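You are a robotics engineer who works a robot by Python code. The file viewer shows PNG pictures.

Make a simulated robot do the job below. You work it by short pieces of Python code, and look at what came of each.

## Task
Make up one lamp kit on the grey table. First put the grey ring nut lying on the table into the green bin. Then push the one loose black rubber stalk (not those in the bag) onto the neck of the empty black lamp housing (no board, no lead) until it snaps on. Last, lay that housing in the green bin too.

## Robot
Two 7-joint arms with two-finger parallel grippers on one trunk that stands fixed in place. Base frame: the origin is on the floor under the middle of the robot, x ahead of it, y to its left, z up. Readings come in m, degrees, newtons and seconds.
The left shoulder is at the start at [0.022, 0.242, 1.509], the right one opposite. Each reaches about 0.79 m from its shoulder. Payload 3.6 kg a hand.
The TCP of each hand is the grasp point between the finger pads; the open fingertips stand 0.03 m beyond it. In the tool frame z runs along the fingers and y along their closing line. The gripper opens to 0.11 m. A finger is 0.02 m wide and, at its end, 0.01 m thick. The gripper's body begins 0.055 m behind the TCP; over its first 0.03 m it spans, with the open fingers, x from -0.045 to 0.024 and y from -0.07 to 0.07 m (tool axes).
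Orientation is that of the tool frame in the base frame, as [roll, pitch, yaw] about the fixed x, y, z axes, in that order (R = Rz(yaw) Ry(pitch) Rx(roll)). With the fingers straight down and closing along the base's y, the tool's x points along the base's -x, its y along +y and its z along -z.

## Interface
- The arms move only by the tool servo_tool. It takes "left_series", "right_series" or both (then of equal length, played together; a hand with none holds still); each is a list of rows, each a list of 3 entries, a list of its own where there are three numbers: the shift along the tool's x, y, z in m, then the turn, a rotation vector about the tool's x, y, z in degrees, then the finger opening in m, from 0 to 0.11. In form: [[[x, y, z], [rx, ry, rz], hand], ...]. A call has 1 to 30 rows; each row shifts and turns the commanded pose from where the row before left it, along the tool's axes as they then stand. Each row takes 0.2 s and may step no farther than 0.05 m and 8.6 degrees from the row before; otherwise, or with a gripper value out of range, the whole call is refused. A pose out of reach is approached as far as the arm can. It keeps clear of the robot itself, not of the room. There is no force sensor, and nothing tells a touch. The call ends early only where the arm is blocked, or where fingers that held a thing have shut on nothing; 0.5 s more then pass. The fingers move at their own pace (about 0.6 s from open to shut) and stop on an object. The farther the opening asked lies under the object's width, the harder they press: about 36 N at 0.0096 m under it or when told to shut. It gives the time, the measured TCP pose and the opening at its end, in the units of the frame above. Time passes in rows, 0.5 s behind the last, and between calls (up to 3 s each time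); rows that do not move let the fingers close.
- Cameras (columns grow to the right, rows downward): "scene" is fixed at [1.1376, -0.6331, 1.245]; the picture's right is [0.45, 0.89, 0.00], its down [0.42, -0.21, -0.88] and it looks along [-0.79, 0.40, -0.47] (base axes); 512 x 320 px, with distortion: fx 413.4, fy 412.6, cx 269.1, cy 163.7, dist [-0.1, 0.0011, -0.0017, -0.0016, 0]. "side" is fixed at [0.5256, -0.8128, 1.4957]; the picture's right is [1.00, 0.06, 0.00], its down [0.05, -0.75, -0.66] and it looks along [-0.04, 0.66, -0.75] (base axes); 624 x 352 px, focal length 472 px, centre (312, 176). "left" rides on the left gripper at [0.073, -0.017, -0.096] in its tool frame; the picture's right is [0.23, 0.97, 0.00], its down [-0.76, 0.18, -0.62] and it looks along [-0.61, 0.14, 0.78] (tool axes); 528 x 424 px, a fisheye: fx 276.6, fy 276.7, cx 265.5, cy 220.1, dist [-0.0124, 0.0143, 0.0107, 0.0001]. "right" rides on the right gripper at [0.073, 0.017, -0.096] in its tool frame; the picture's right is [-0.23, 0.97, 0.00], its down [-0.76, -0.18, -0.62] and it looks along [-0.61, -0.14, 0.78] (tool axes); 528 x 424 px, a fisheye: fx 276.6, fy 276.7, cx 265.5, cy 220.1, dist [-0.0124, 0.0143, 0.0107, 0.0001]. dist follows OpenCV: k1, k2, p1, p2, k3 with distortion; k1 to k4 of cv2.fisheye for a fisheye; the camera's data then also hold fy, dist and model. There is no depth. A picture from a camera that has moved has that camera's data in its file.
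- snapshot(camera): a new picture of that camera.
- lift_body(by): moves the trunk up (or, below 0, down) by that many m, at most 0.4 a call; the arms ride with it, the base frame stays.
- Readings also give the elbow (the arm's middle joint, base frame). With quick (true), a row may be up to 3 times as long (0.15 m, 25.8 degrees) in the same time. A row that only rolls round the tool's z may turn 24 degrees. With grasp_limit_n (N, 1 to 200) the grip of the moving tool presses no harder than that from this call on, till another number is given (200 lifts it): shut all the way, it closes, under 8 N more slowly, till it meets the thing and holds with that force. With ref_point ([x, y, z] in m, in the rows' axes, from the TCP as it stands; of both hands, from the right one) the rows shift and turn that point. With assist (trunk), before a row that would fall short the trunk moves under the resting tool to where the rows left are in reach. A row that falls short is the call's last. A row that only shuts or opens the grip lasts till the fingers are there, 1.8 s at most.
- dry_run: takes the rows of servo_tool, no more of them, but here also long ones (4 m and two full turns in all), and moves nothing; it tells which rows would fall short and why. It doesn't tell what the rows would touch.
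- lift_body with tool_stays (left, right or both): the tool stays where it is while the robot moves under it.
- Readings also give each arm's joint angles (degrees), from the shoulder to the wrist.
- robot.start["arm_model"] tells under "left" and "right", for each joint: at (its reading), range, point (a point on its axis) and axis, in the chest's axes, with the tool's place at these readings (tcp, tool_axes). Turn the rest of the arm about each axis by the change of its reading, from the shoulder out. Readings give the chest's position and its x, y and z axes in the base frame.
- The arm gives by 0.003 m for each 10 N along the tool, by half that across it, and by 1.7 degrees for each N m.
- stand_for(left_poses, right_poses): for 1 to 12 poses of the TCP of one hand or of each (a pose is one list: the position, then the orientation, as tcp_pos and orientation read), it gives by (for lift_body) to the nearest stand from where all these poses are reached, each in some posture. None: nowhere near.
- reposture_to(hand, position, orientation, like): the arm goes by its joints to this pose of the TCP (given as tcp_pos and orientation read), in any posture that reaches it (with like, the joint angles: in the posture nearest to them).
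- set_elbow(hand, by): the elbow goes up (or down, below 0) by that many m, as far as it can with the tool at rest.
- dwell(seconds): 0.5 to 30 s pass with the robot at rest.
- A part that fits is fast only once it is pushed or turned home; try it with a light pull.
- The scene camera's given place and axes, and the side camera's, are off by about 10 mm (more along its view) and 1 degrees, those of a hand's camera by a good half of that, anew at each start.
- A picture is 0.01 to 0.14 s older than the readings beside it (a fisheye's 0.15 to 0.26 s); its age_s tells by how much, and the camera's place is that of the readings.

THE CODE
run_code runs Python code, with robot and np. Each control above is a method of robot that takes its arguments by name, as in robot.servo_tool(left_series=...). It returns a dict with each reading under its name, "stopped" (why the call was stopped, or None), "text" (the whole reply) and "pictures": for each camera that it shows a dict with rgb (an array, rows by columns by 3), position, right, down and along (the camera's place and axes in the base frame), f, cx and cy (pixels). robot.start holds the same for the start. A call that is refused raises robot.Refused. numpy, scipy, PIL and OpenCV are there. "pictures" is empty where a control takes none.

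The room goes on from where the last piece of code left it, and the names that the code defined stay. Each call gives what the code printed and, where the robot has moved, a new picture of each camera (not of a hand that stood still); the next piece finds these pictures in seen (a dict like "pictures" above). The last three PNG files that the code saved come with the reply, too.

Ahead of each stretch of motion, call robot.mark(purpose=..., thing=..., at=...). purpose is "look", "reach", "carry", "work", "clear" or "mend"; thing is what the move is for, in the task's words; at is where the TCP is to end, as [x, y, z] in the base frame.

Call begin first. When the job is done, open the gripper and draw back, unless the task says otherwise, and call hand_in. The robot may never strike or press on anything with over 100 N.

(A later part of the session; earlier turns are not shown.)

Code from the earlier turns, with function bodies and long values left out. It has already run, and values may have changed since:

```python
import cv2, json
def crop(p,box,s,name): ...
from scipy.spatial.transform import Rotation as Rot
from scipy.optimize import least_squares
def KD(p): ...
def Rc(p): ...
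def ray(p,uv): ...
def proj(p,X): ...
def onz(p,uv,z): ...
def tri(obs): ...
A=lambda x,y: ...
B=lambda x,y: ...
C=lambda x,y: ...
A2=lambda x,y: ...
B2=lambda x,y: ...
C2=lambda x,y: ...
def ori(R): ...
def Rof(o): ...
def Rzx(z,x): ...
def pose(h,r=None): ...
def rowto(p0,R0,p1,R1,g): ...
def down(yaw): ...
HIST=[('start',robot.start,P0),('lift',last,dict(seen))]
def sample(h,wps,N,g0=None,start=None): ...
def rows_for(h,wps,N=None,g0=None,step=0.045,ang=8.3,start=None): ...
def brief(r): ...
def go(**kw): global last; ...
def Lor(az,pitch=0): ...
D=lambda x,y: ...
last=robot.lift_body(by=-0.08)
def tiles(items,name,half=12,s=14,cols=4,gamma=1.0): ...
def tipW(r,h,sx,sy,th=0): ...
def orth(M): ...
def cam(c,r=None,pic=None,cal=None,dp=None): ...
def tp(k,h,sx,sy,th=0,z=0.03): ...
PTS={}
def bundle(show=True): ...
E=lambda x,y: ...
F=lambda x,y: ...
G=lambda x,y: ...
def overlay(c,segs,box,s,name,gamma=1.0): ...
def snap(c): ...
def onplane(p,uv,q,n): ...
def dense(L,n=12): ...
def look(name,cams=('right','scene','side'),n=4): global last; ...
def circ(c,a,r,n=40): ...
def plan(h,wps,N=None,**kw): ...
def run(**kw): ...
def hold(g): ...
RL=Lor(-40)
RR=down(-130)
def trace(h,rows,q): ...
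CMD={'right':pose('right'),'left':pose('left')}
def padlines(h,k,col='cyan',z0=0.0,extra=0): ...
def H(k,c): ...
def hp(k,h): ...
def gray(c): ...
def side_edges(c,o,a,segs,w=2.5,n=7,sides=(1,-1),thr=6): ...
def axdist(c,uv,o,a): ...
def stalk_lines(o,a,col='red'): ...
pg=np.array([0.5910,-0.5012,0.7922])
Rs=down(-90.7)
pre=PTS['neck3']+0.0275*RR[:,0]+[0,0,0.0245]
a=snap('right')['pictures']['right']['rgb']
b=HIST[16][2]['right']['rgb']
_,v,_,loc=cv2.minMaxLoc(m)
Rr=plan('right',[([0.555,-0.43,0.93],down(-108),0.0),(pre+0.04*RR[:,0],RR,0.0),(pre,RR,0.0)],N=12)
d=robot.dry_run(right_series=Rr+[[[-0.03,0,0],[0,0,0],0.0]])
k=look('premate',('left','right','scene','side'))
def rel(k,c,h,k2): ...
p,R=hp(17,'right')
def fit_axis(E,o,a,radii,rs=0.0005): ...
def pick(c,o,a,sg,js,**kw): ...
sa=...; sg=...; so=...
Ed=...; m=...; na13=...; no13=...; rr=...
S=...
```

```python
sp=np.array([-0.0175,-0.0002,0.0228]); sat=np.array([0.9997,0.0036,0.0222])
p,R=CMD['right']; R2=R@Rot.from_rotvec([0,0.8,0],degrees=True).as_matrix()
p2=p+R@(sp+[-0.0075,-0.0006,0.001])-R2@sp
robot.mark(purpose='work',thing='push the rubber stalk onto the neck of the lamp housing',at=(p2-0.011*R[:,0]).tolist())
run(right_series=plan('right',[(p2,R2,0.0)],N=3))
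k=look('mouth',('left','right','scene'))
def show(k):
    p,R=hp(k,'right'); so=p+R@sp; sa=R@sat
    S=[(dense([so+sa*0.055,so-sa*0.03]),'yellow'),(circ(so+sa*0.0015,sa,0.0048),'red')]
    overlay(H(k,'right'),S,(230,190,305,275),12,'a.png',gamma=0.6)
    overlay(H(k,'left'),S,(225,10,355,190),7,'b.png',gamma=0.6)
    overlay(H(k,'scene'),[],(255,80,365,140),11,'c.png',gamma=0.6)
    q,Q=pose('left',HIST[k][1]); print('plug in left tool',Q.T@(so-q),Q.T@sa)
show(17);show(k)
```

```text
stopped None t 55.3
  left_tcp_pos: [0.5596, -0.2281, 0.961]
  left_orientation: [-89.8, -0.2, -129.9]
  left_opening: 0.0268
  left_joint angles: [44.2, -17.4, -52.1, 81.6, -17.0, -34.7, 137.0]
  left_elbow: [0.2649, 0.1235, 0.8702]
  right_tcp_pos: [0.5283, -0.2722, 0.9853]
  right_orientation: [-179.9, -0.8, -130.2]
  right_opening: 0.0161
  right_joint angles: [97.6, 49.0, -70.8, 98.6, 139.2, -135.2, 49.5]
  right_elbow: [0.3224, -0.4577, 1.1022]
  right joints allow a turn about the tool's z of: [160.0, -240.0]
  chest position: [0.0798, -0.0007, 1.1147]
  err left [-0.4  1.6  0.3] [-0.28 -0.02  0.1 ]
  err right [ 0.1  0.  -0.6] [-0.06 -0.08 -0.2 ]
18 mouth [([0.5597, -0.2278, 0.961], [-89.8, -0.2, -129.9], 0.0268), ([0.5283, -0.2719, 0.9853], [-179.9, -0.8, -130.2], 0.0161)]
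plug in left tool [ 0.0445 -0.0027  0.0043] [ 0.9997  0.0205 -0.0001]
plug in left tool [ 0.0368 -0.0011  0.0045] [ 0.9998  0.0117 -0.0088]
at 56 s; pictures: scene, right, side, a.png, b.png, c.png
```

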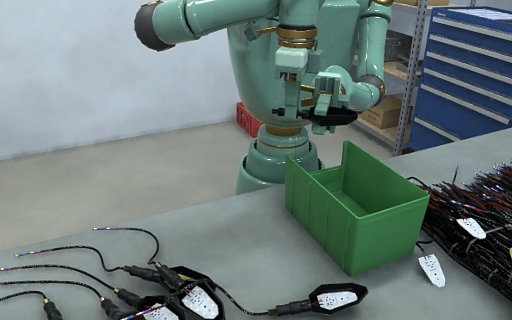

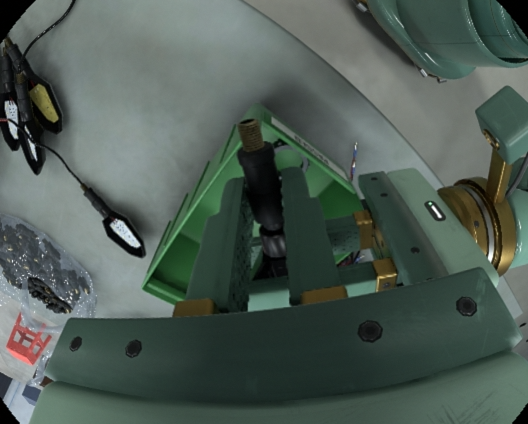

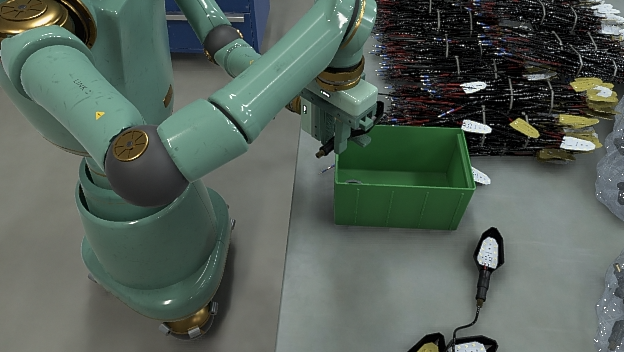

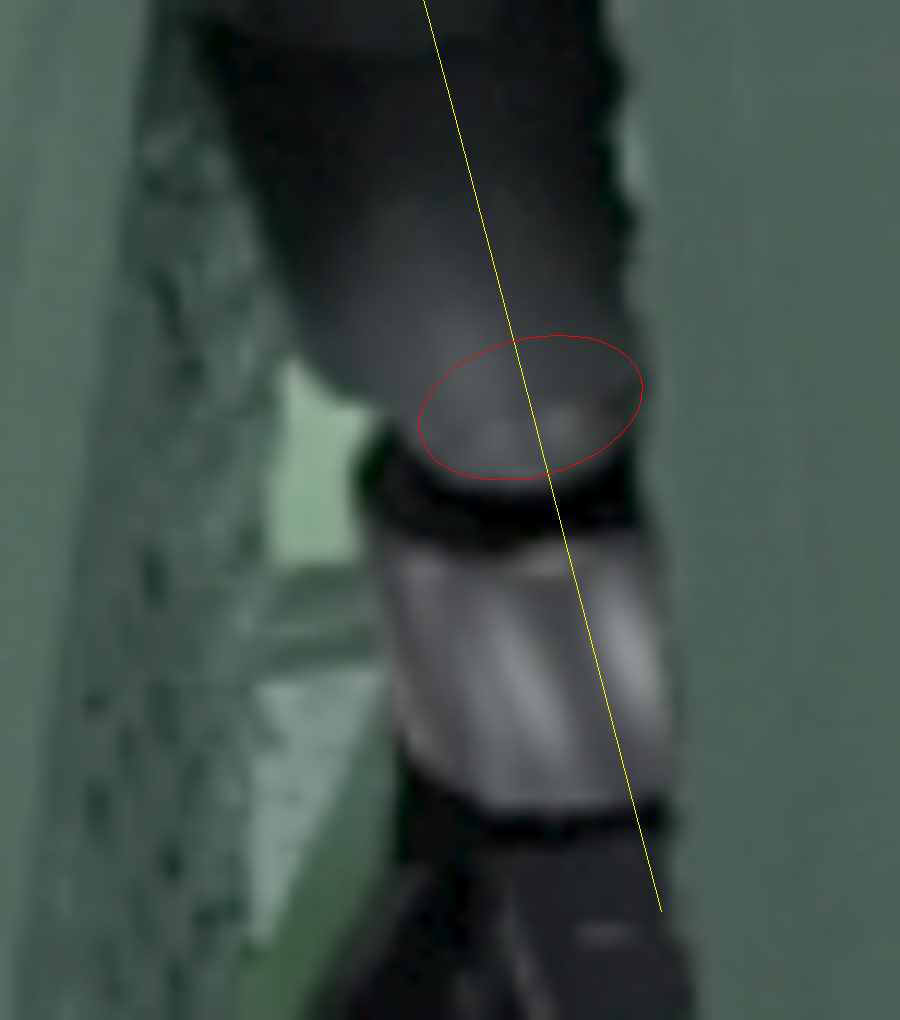

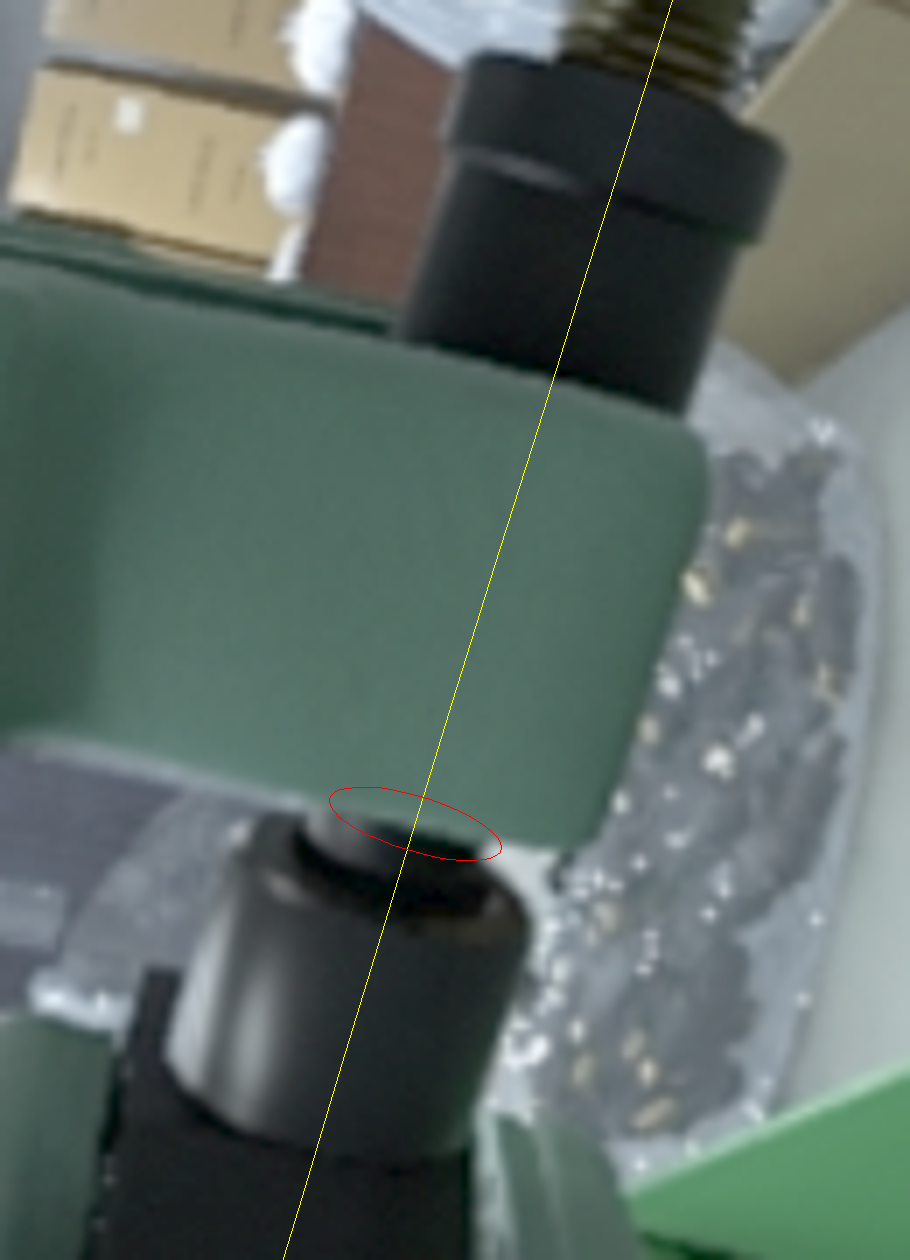

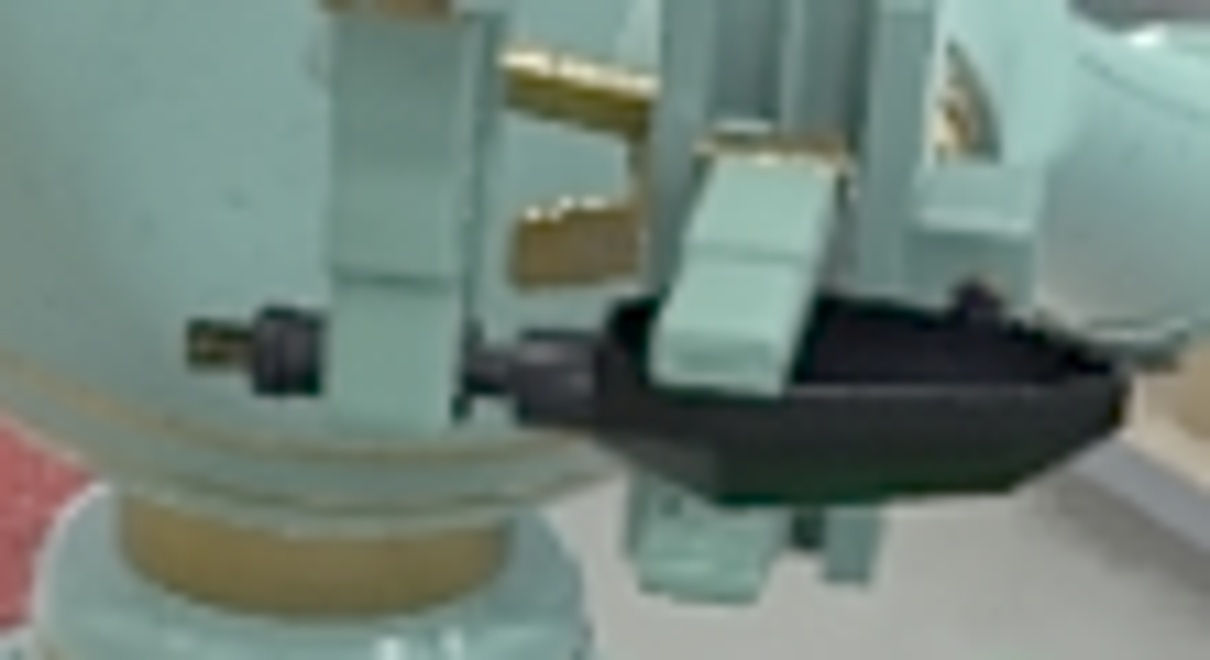

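```python
run(right_series=[[[-0.00275,0,0],[0,0,0],0.0]]*4)
k=look('push1',('left','right','scene')); show(k)
```

```text
stopped None t 57.1
  left_tcp_pos: [0.5621, -0.2262, 0.9621]
  left_orientation: [-89.9, -0.3, -129.5]
  left_opening: 0.0268
  left_joint angles: [44.3, -17.4, -51.9, 81.6, -16.6, -35.1, 137.0]
  left_elbow: [0.2649, 0.1235, 0.8702]
  right_tcp_pos: [0.535, -0.2646, 0.9849]
  right_orientation: [-180.0, -0.5, -130.5]
  right_opening: 0.0161
  right_joint angles: [97.7, 47.3, -71.0, 96.8, 138.7, -134.9, 49.4]
  right_elbow: [0.3312, -0.4517, 1.1034]
  right joints allow a turn about the tool's z of: [160.0, -240.0]
  chest position: [0.0798, -0.0006, 1.1147]
  err left [2.1 3.5 1.4] [-0.29  0.11  0.5 ]
  err right [-0.3 -0.8 -0.8] [ 0.23 -0.19 -0.5 ]
19 push1 [([0.5621, -0.2262, 0.962], [-89.9, -0.3, -129.5], 0.0268), ([0.535, -0.2646, 0.9849], [-180.0, -0.5, -130.5], 0.0161)]
plug in left tool [0.0296 0.0002 0.004 ] [ 0.9996  0.0187 -0.0211]
at 58 s; pictures: scene, right, side, a.png, b.png, c.png
```

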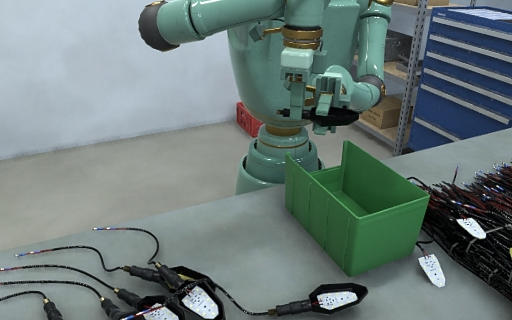

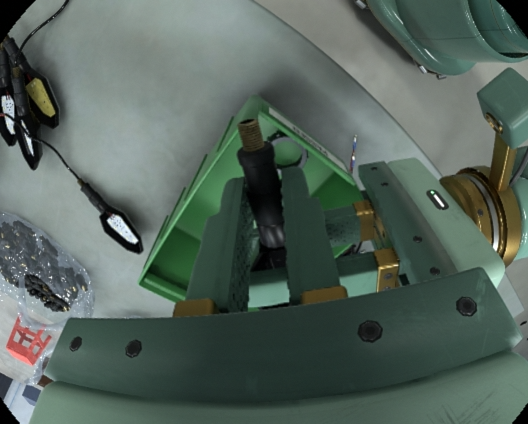

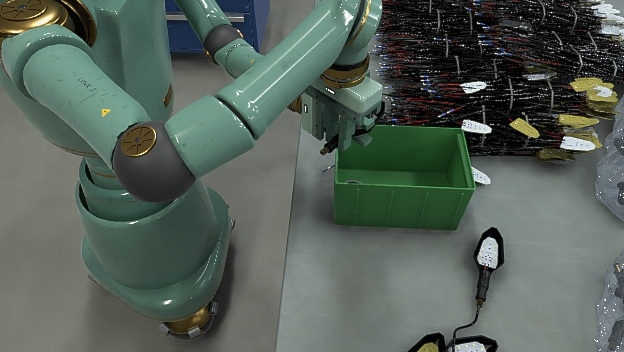

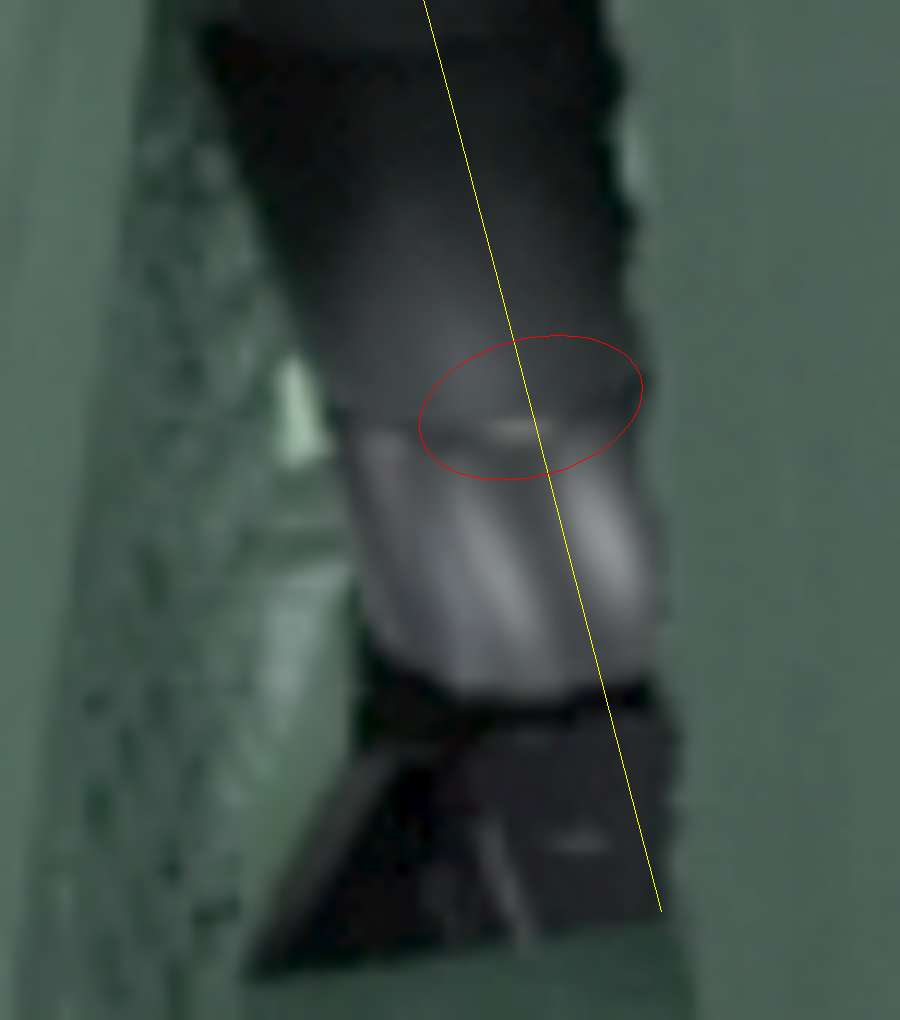

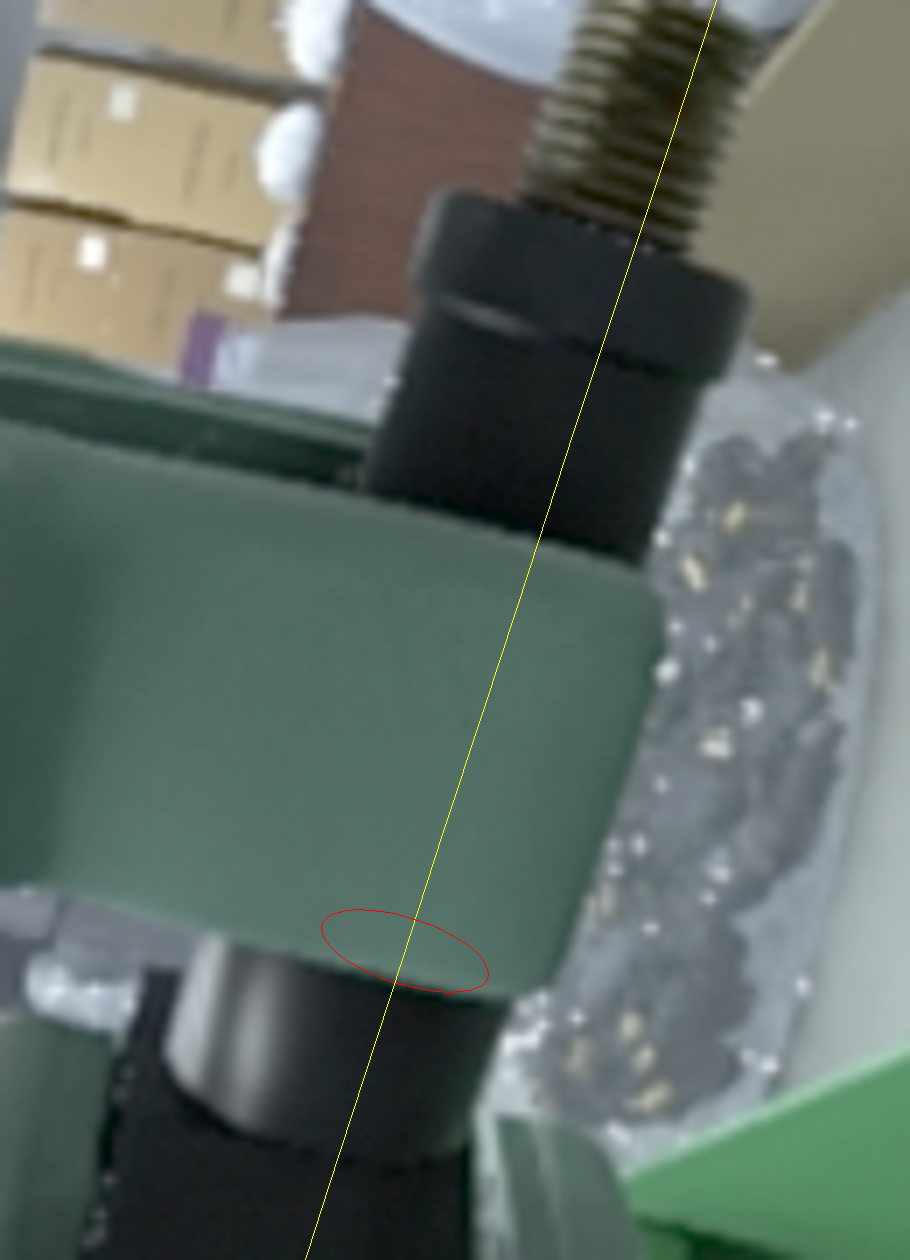

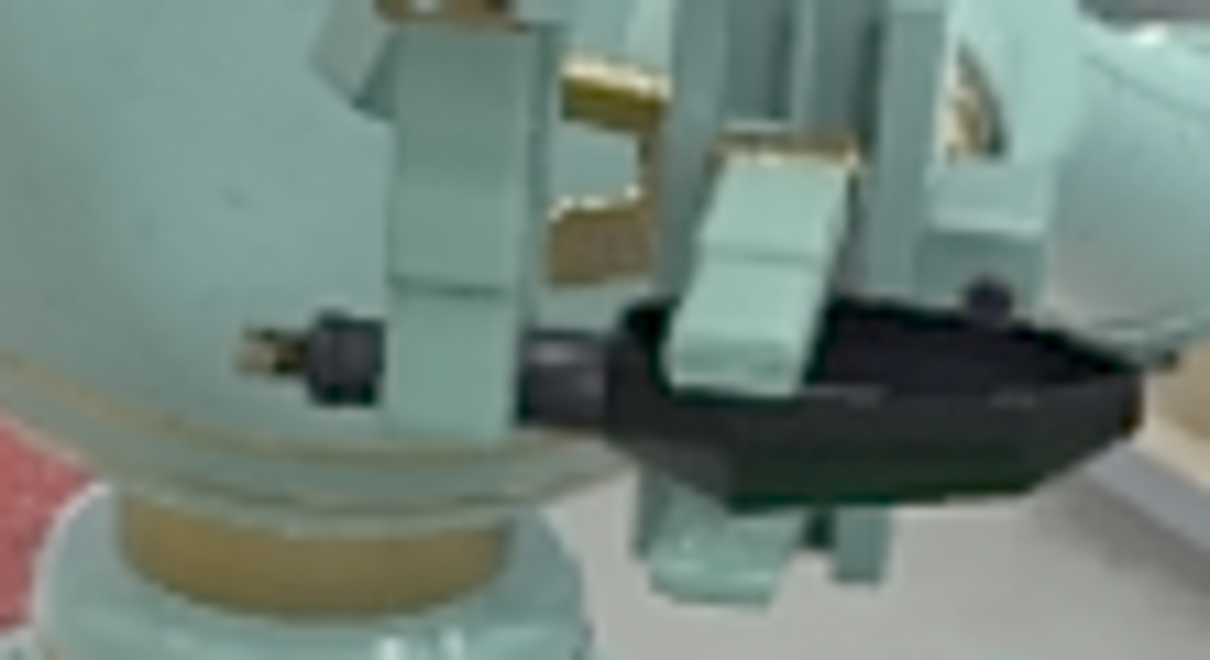

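```python
run(right_series=[[[-0.002,0,0],[0,0,0],0.0]]*2)
k=look('push2',('left','right','scene')); show(k)
def shift(k0,k1,c,box,m=14):
    x0,y0,x1,y1=box; s=6
    a=HIST[k0][2][c]['rgb'][y0:y1,x0:x1]; b=HIST[k1][2][c]['rgb'][y0-m:y1+m,x0-m:x1+m]
    up=lambda z:cv2.resize(z,None,fx=s,fy=s,interpolation=cv2.INTER_CUBIC)
    r=cv2.matchTemplate(up(b),up(a),cv2.TM_CCOEFF_NORMED); _,v,_,l=cv2.minMaxLoc(r); return round(v,2),np.round(np.array(l)/s-m,2)
print('collar in left',shift(19,k,'left',(290,28,325,70)),'neck in right',shift(19,k,'right',(261,228,282,262)),'stalk in right',shift(19,k,'right',(241,122,262,160)))
```

```text
stopped None t 58.2
  left_tcp_pos: [0.5634, -0.2255, 0.9601]
  left_orientation: [-90.0, -0.4, -129.4]
  left_opening: 0.0268
  left_joint angles: [44.4, -17.1, -51.8, 81.7, -16.4, -35.0, 137.0]
  left_elbow: [0.2682, 0.127, 0.8704]
  right_tcp_pos: [0.5359, -0.2634, 0.9855]
  right_orientation: [-179.9, -0.9, -130.3]
  right_opening: 0.0161
  right_joint angles: [98.0, 46.8, -71.3, 96.3, 138.7, -135.1, 49.5]
  right_elbow: [0.333, -0.4518, 1.0972]
  right joints allow a turn about the tool's z of: [160.0, -240.0]
  chest position: [0.0798, -0.0005, 1.1147]
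  err left [ 3.4  4.2 -0.6] [-0.31  0.26  0.6 ]
  err right [-2.  -2.7 -0.2] [-0.14 -0.01 -0.3 ]
20 push2 [([0.5635, -0.2255, 0.9599], [-90.0, -0.4, -129.4], 0.0268), ([0.5359, -0.2634, 0.9854], [-179.9, -0.9, -130.3], 0.0161)]
plug in left tool [ 0.0297 -0.0022  0.0032] [ 0.9997  0.0135 -0.0193]
collar in left (0.97, array([-0.67,  0.  ])) neck in right (1.0, array([0., 0.])) stalk in right (0.99, array([0., 0.]))
at 59 s; pictures: scene, side, a.png, b.png, c.png
```

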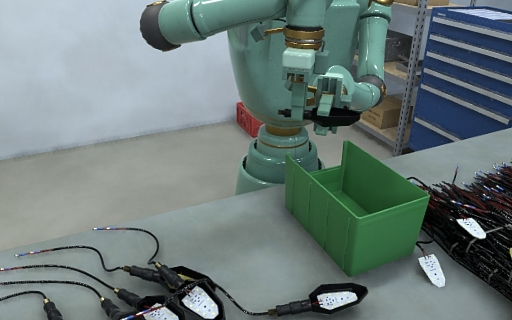

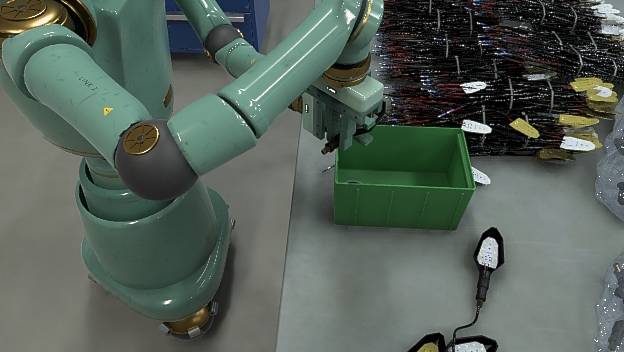

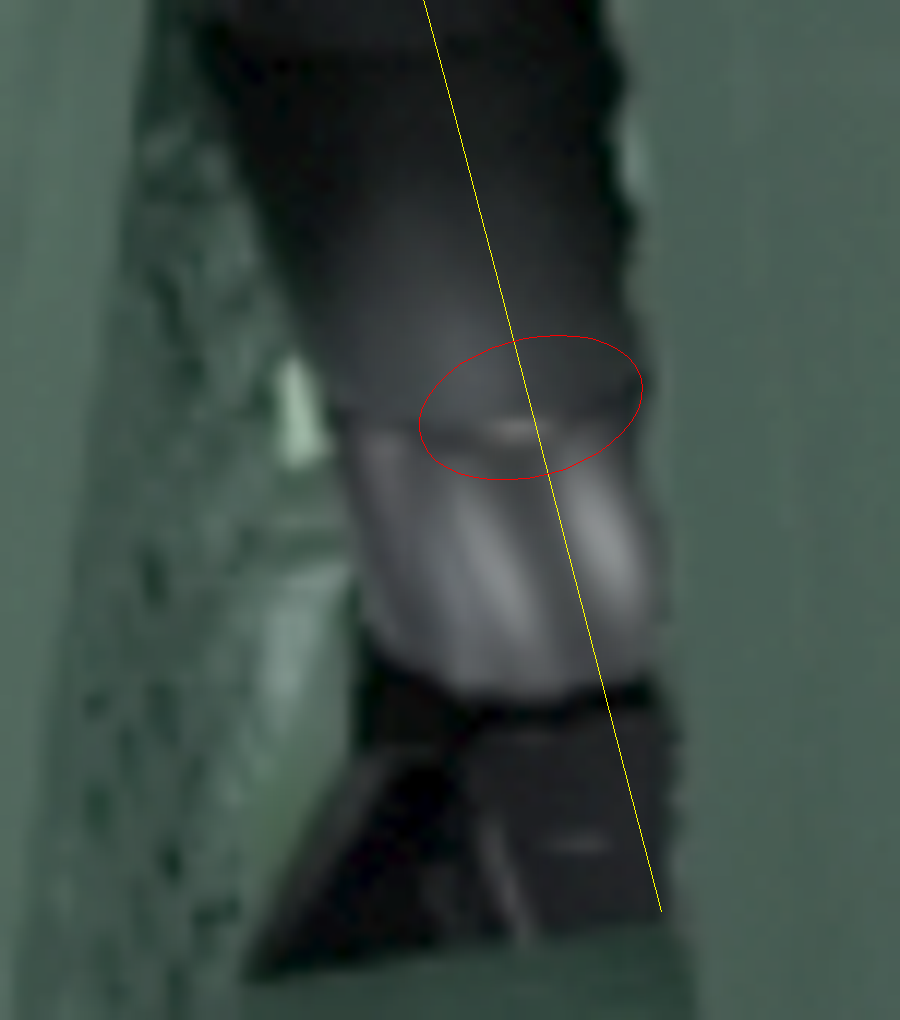

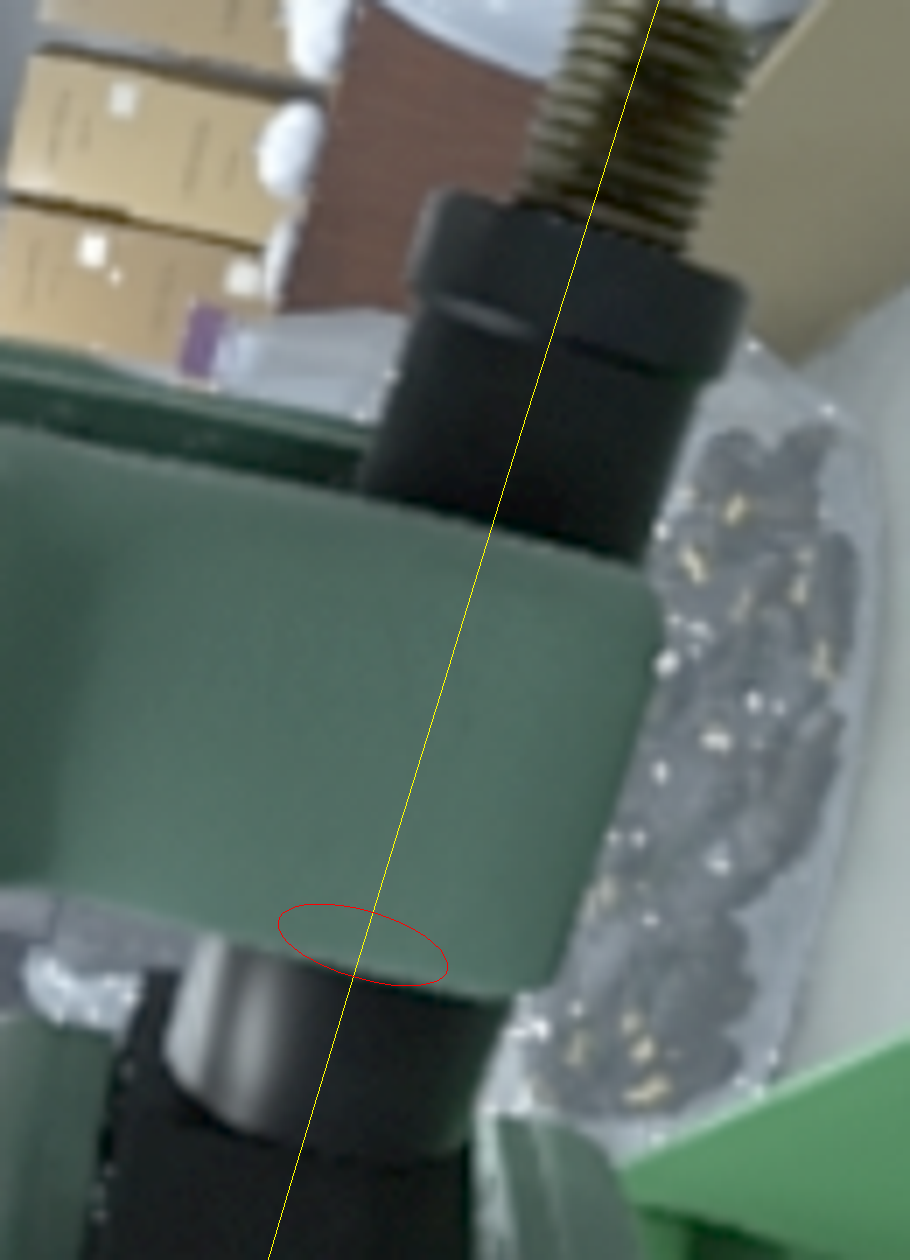

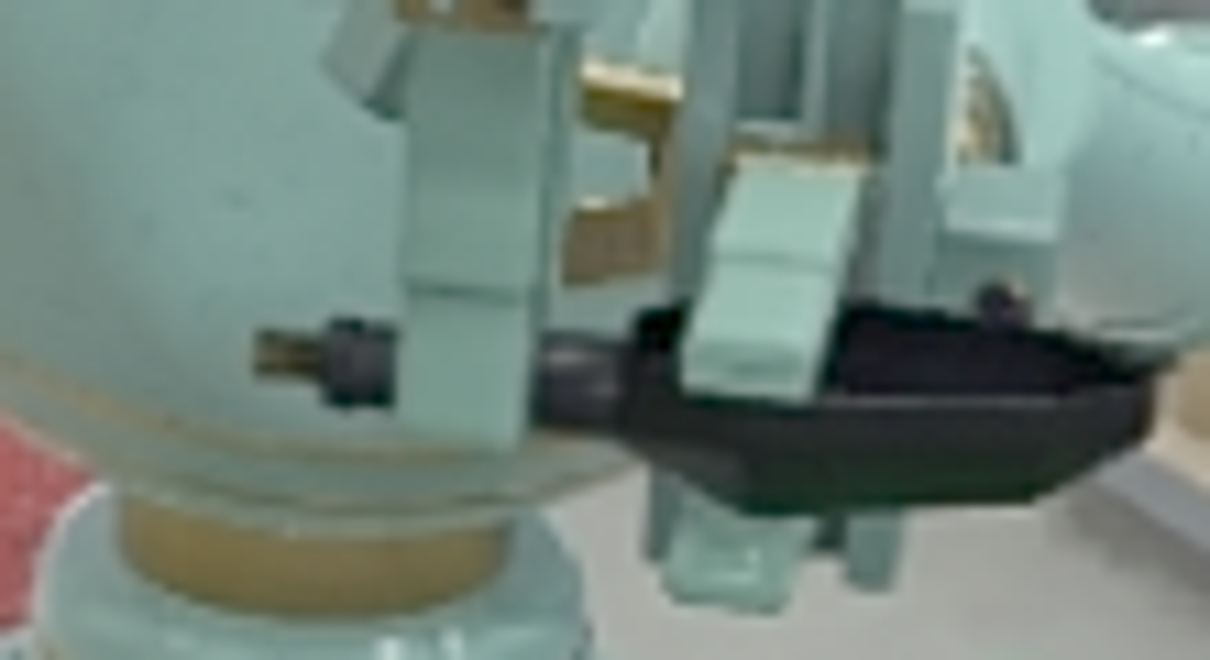

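```python
p,R=CMD['right']
robot.mark(purpose='work',thing='try the rubber stalk on the lamp housing with a light pull',at=(p+0.0105*R[:,0]).tolist())
run(right_series=[[[0.0035,0,0],[0,0,0],0.0]]*3)
k=look('pull',('left','right','scene')); show(k)
print('collar in left',shift(20,k,'left',(290,28,325,70)),'neck in right',shift(20,k,'right',(261,228,282,262)),'stalk in right',shift(20,k,'right',(241,122,262,160)),'neck in left',shift(20,k,'left',(246,152,296,185)))
bkF=overlay(H(11,'right'),[],(0,120,75,305),7,'c.png',gamma=0.55)
```

```text
stopped None t 59.7
  left_tcp_pos: [0.5586, -0.2275, 0.9612]
  left_orientation: [-89.9, 0.1, -129.8]
  left_opening: 0.0264
  left_joint angles: [44.2, -17.6, -52.3, 81.7, -16.8, -35.1, 136.8]
  left_elbow: [0.2652, 0.1279, 0.8718]
  right_tcp_pos: [0.5312, -0.2672, 0.9857]
  right_orientation: [-179.8, -0.4, -130.6]
  right_opening: 0.0161
  right_joint angles: [97.7, 48.3, -71.0, 98.0, 138.6, -134.4, 49.5]
  right_elbow: [0.3275, -0.4552, 1.1011]
  right joints allow a turn about the tool's z of: [160.0, -240.0]
  chest position: [0.0799, -0.0005, 1.1147]
  err left [-1.4  2.2  0.5] [ 0.01 -0.14  0.2 ]
  err right [ 0.1  1.6 -0.1] [ 0.18 -0.41 -0.6 ]
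21 pull [([0.5584, -0.2276, 0.9613], [-89.9, 0.1, -129.8], 0.0264), ([0.531, -0.2672, 0.9858], [-179.8, -0.4, -130.6], 0.0161)]
plug in left tool [ 0.0306 -0.0016  0.0048] [ 0.9997  0.0135 -0.0175]
collar in left (0.98, array([0.17, 0.  ])) neck in right (1.0, array([0.  , 0.17])) stalk in right (1.0, array([0., 0.])) neck in left (1.0, array([ 0.  , -0.17]))
at 60 s; pictures: scene, right, left, side, a.png, b.png, c.png
```

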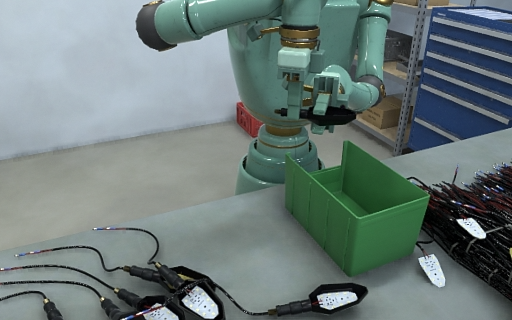

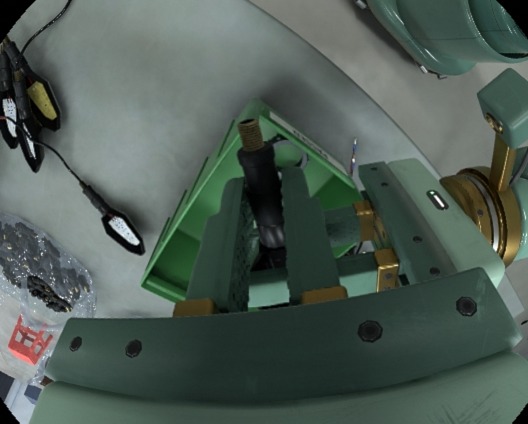

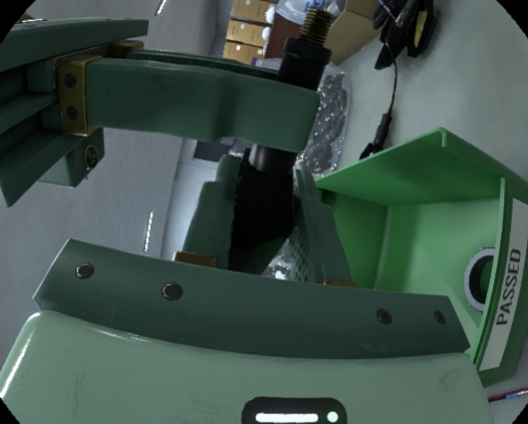

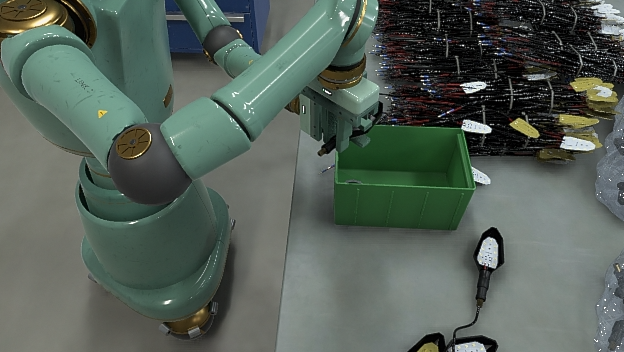

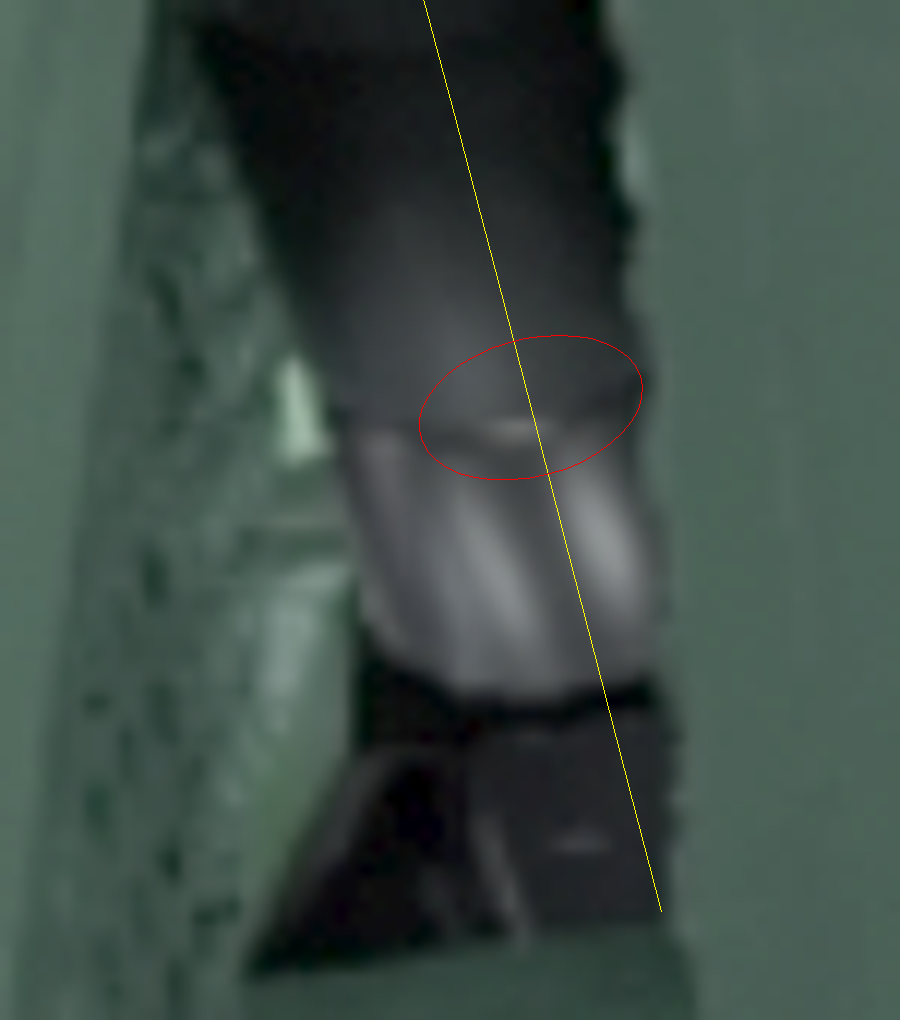

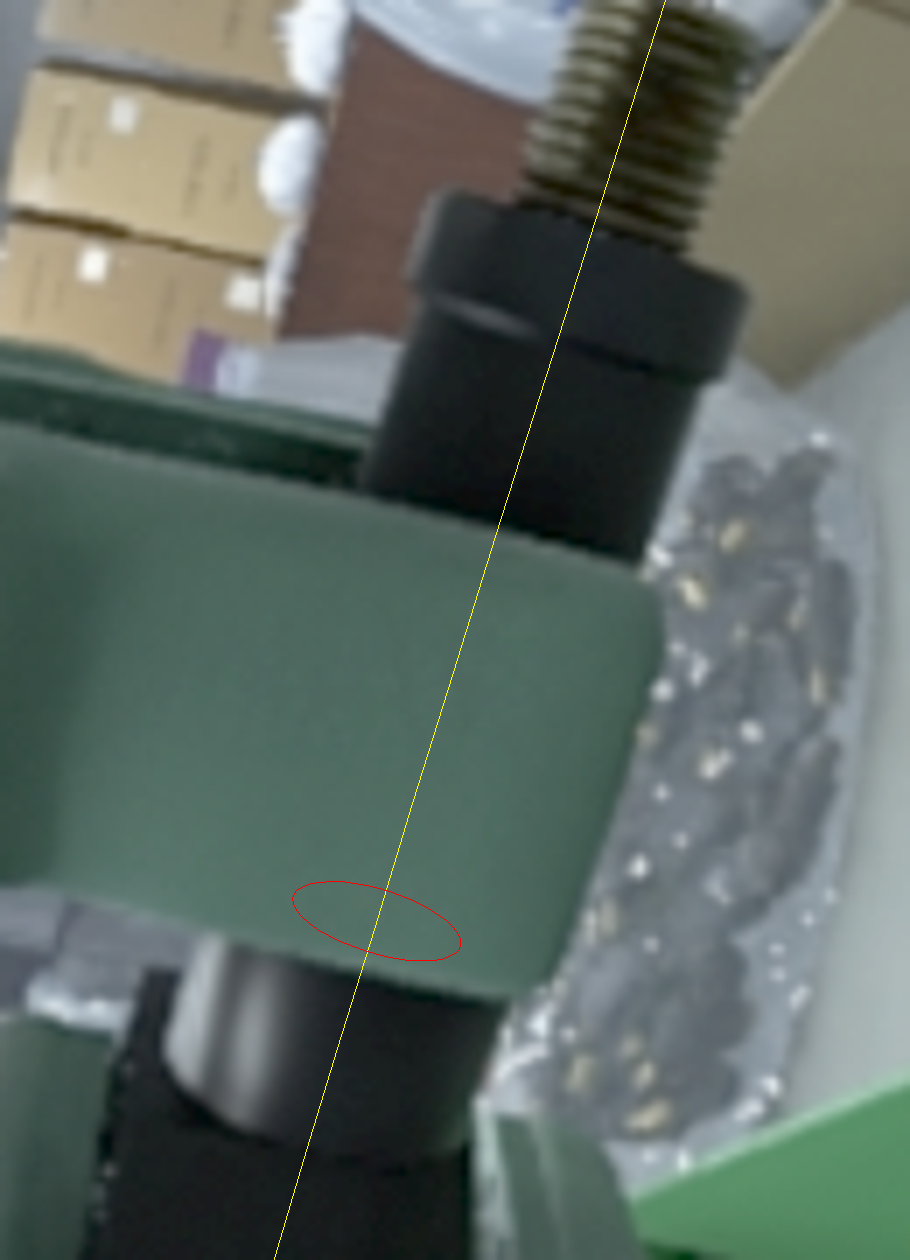

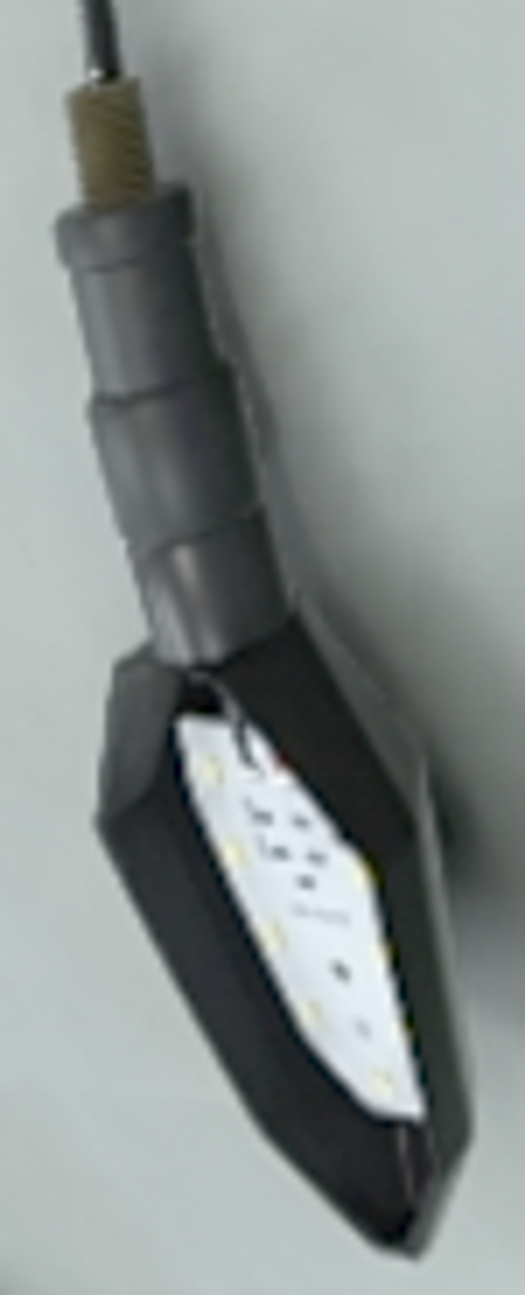

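```python
cl=cam('left',None,HIST[21][2]['left'])
f=lambda x,y,y0=10:onz(cl,(225+x/7-.5,y0+y/7-.5),0.004)
print('mouth',f(391,940,0),'collar rear',f(591,238),'collar front',f(570,335))
print('frame17 tip',f(415,781,0),'collar front',f(630,101,0))
c=H(3,'right'); g=lambda x,y:onz(c,(190+x/14-.5,265+y/14-.5),0.768)
print('table: tip',g(812,255),'shoulder',g(728,262),'collar front',g(322,292),'collar rear',g(262,294))
Rb=down(180)@Rot.from_euler('y',7.5,degrees=True).as_matrix(); print(Rb@sat)
pb=np.array([0.637,-0.214,0.80])
Rr=plan('right',[([0.625,-0.216,0.965],Rb,0.0),([0.637,-0.214,0.91],Rb,0.0),(pb,Rb,0.0)])
Lr=plan('left',[([0.47,-0.11,0.97],RL,0.06)],N=6)
print(len(Rr),robot.dry_run(left_series=Lr+[hold(0.06)]*len(Rr),right_series=[hold(0.0)]*6+Rr)['text'])
print('nut',onz(H(12,'right'),(185+425/5-.5,50+160/5-.5),0.783))
```

```text
mouth [ 0.0355 -0.0018  0.004 ] collar rear [ 0.0711 -0.001   0.004 ] collar front [ 0.066  -0.0007  0.004 ]
frame17 tip [ 0.0446 -0.0029  0.004 ] collar front [ 0.0819 -0.0021  0.004 ]
table: tip [ 0.5908 -0.4844  0.768 ] shoulder [ 0.5904 -0.4905  0.768 ] collar front [ 0.5881 -0.5211  0.768 ] collar rear [ 0.5876 -0.5257  0.768 ]
[-0.994   0.0036  0.1085]
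14 every row is in reach
nut [ 0.5694 -0.2124  0.783 ]
at 60 s; pictures: scene, side
```

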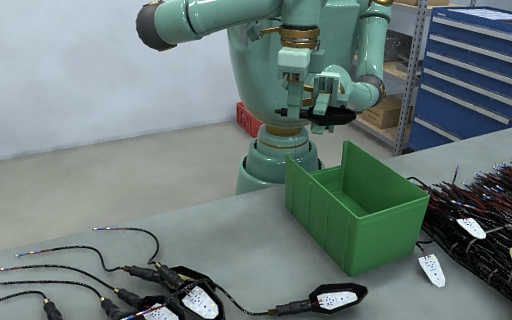

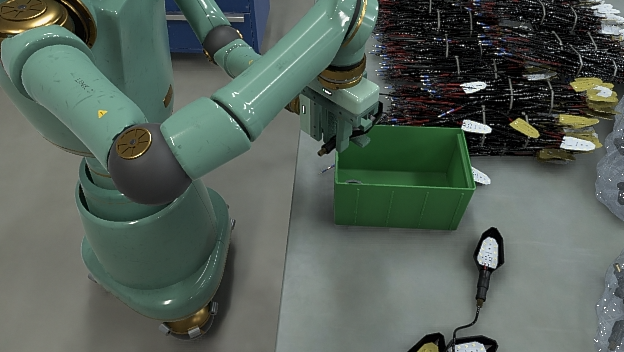

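```python
robot.mark(purpose='clear',thing='lamp housing',at=[0.465,-0.11,0.97])
run(left_series=[hold(0.05)])
HIST.append(('leftopen',last,{'right':snap('right')['pictures']['right']}))
v,s_=shift(21,22,'right',(241,122,262,160)); print(v,s_,shift(21,22,'right',(261,228,282,255)))
assert np.abs(s_).max()<1.5
p,R=CMD['left']
run(left_series=plan('left',[(p-0.07*R[:,2],R,0.05),([0.465,-0.11,0.97],R,0.05)],N=6))
k=look('free',('left','right','scene'))
print(shift(21,k,'right',(241,122,262,160)),shift(21,k,'right',(261,228,282,255)))
overlay(H(k,'scene'),[],(255,80,365,140),11,'c.png',gamma=0.6)
```

```text
stopped None t 60.8
  left_tcp_pos: [0.5599, -0.2268, 0.9618]
  left_orientation: [-89.9, 0.0, -129.7]
  left_opening: 0.0503
  left_joint angles: [44.3, -17.4, -52.2, 81.8, -16.5, -35.2, 136.7]
  left_elbow: [0.2649, 0.127, 0.8695]
  right_tcp_pos: [0.5307, -0.268, 0.986]
  right_orientation: [-179.8, -0.9, -130.1]
  right_opening: 0.0161
  right_joint angles: [97.9, 48.4, -71.3, 98.1, 138.9, -135.0, 49.3]
  right_elbow: [0.325, -0.4564, 1.1014]
  left joints allow a turn about the tool's z of: [360.0, 0.0]
  chest position: [0.0798, -0.0005, 1.1147]
  err left [-0.1  2.9  1.1] [-0.06 -0.08  0.3 ]
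  err right [-0.4  0.8  0.2] [-0.21 -0.09 -0.1 ]
0.99 [0. 0.] (1.0, array([ 0.  , -0.17]))
stopped None t 62.4
  left_tcp_pos: [0.465, -0.1098, 0.9705]
  left_orientation: [-90.1, 0.0, -130.0]
  left_opening: 0.0503
  left_joint angles: [30.3, 2.6, -54.5, 121.0, -4.3, -51.8, 132.8]
  left_elbow: [0.2093, 0.2318, 0.8149]
  right_tcp_pos: [0.5307, -0.2678, 0.9862]
  right_orientation: [-179.8, -0.9, -130.1]
  right_opening: 0.0161
  right_joint angles: [97.8, 48.4, -71.3, 98.0, 138.9, -134.9, 49.3]
  right_elbow: [0.325, -0.4564, 1.1014]
  left joints allow a turn about the tool's z of: [360.0, -40.0]
  chest position: [0.0796, -0.0005, 1.1149]
  err left [0.  0.2 0.5] [ 0.06  0.08 -0.  ]
  err right [-0.4  1.   0.4] [-0.21 -0.09 -0.1 ]
23 free [([0.4652, -0.11, 0.9706], [-90.2, -0.1, -130.0], 0.0503), ([0.5307, -0.2677, 0.9862], [-179.8, -0.9, -130.1], 0.0161)]
(0.99, array([0., 0.])) (1.0, array([ 0.  , -0.17]))
at 63 s; pictures: scene, left, side, c.png
```

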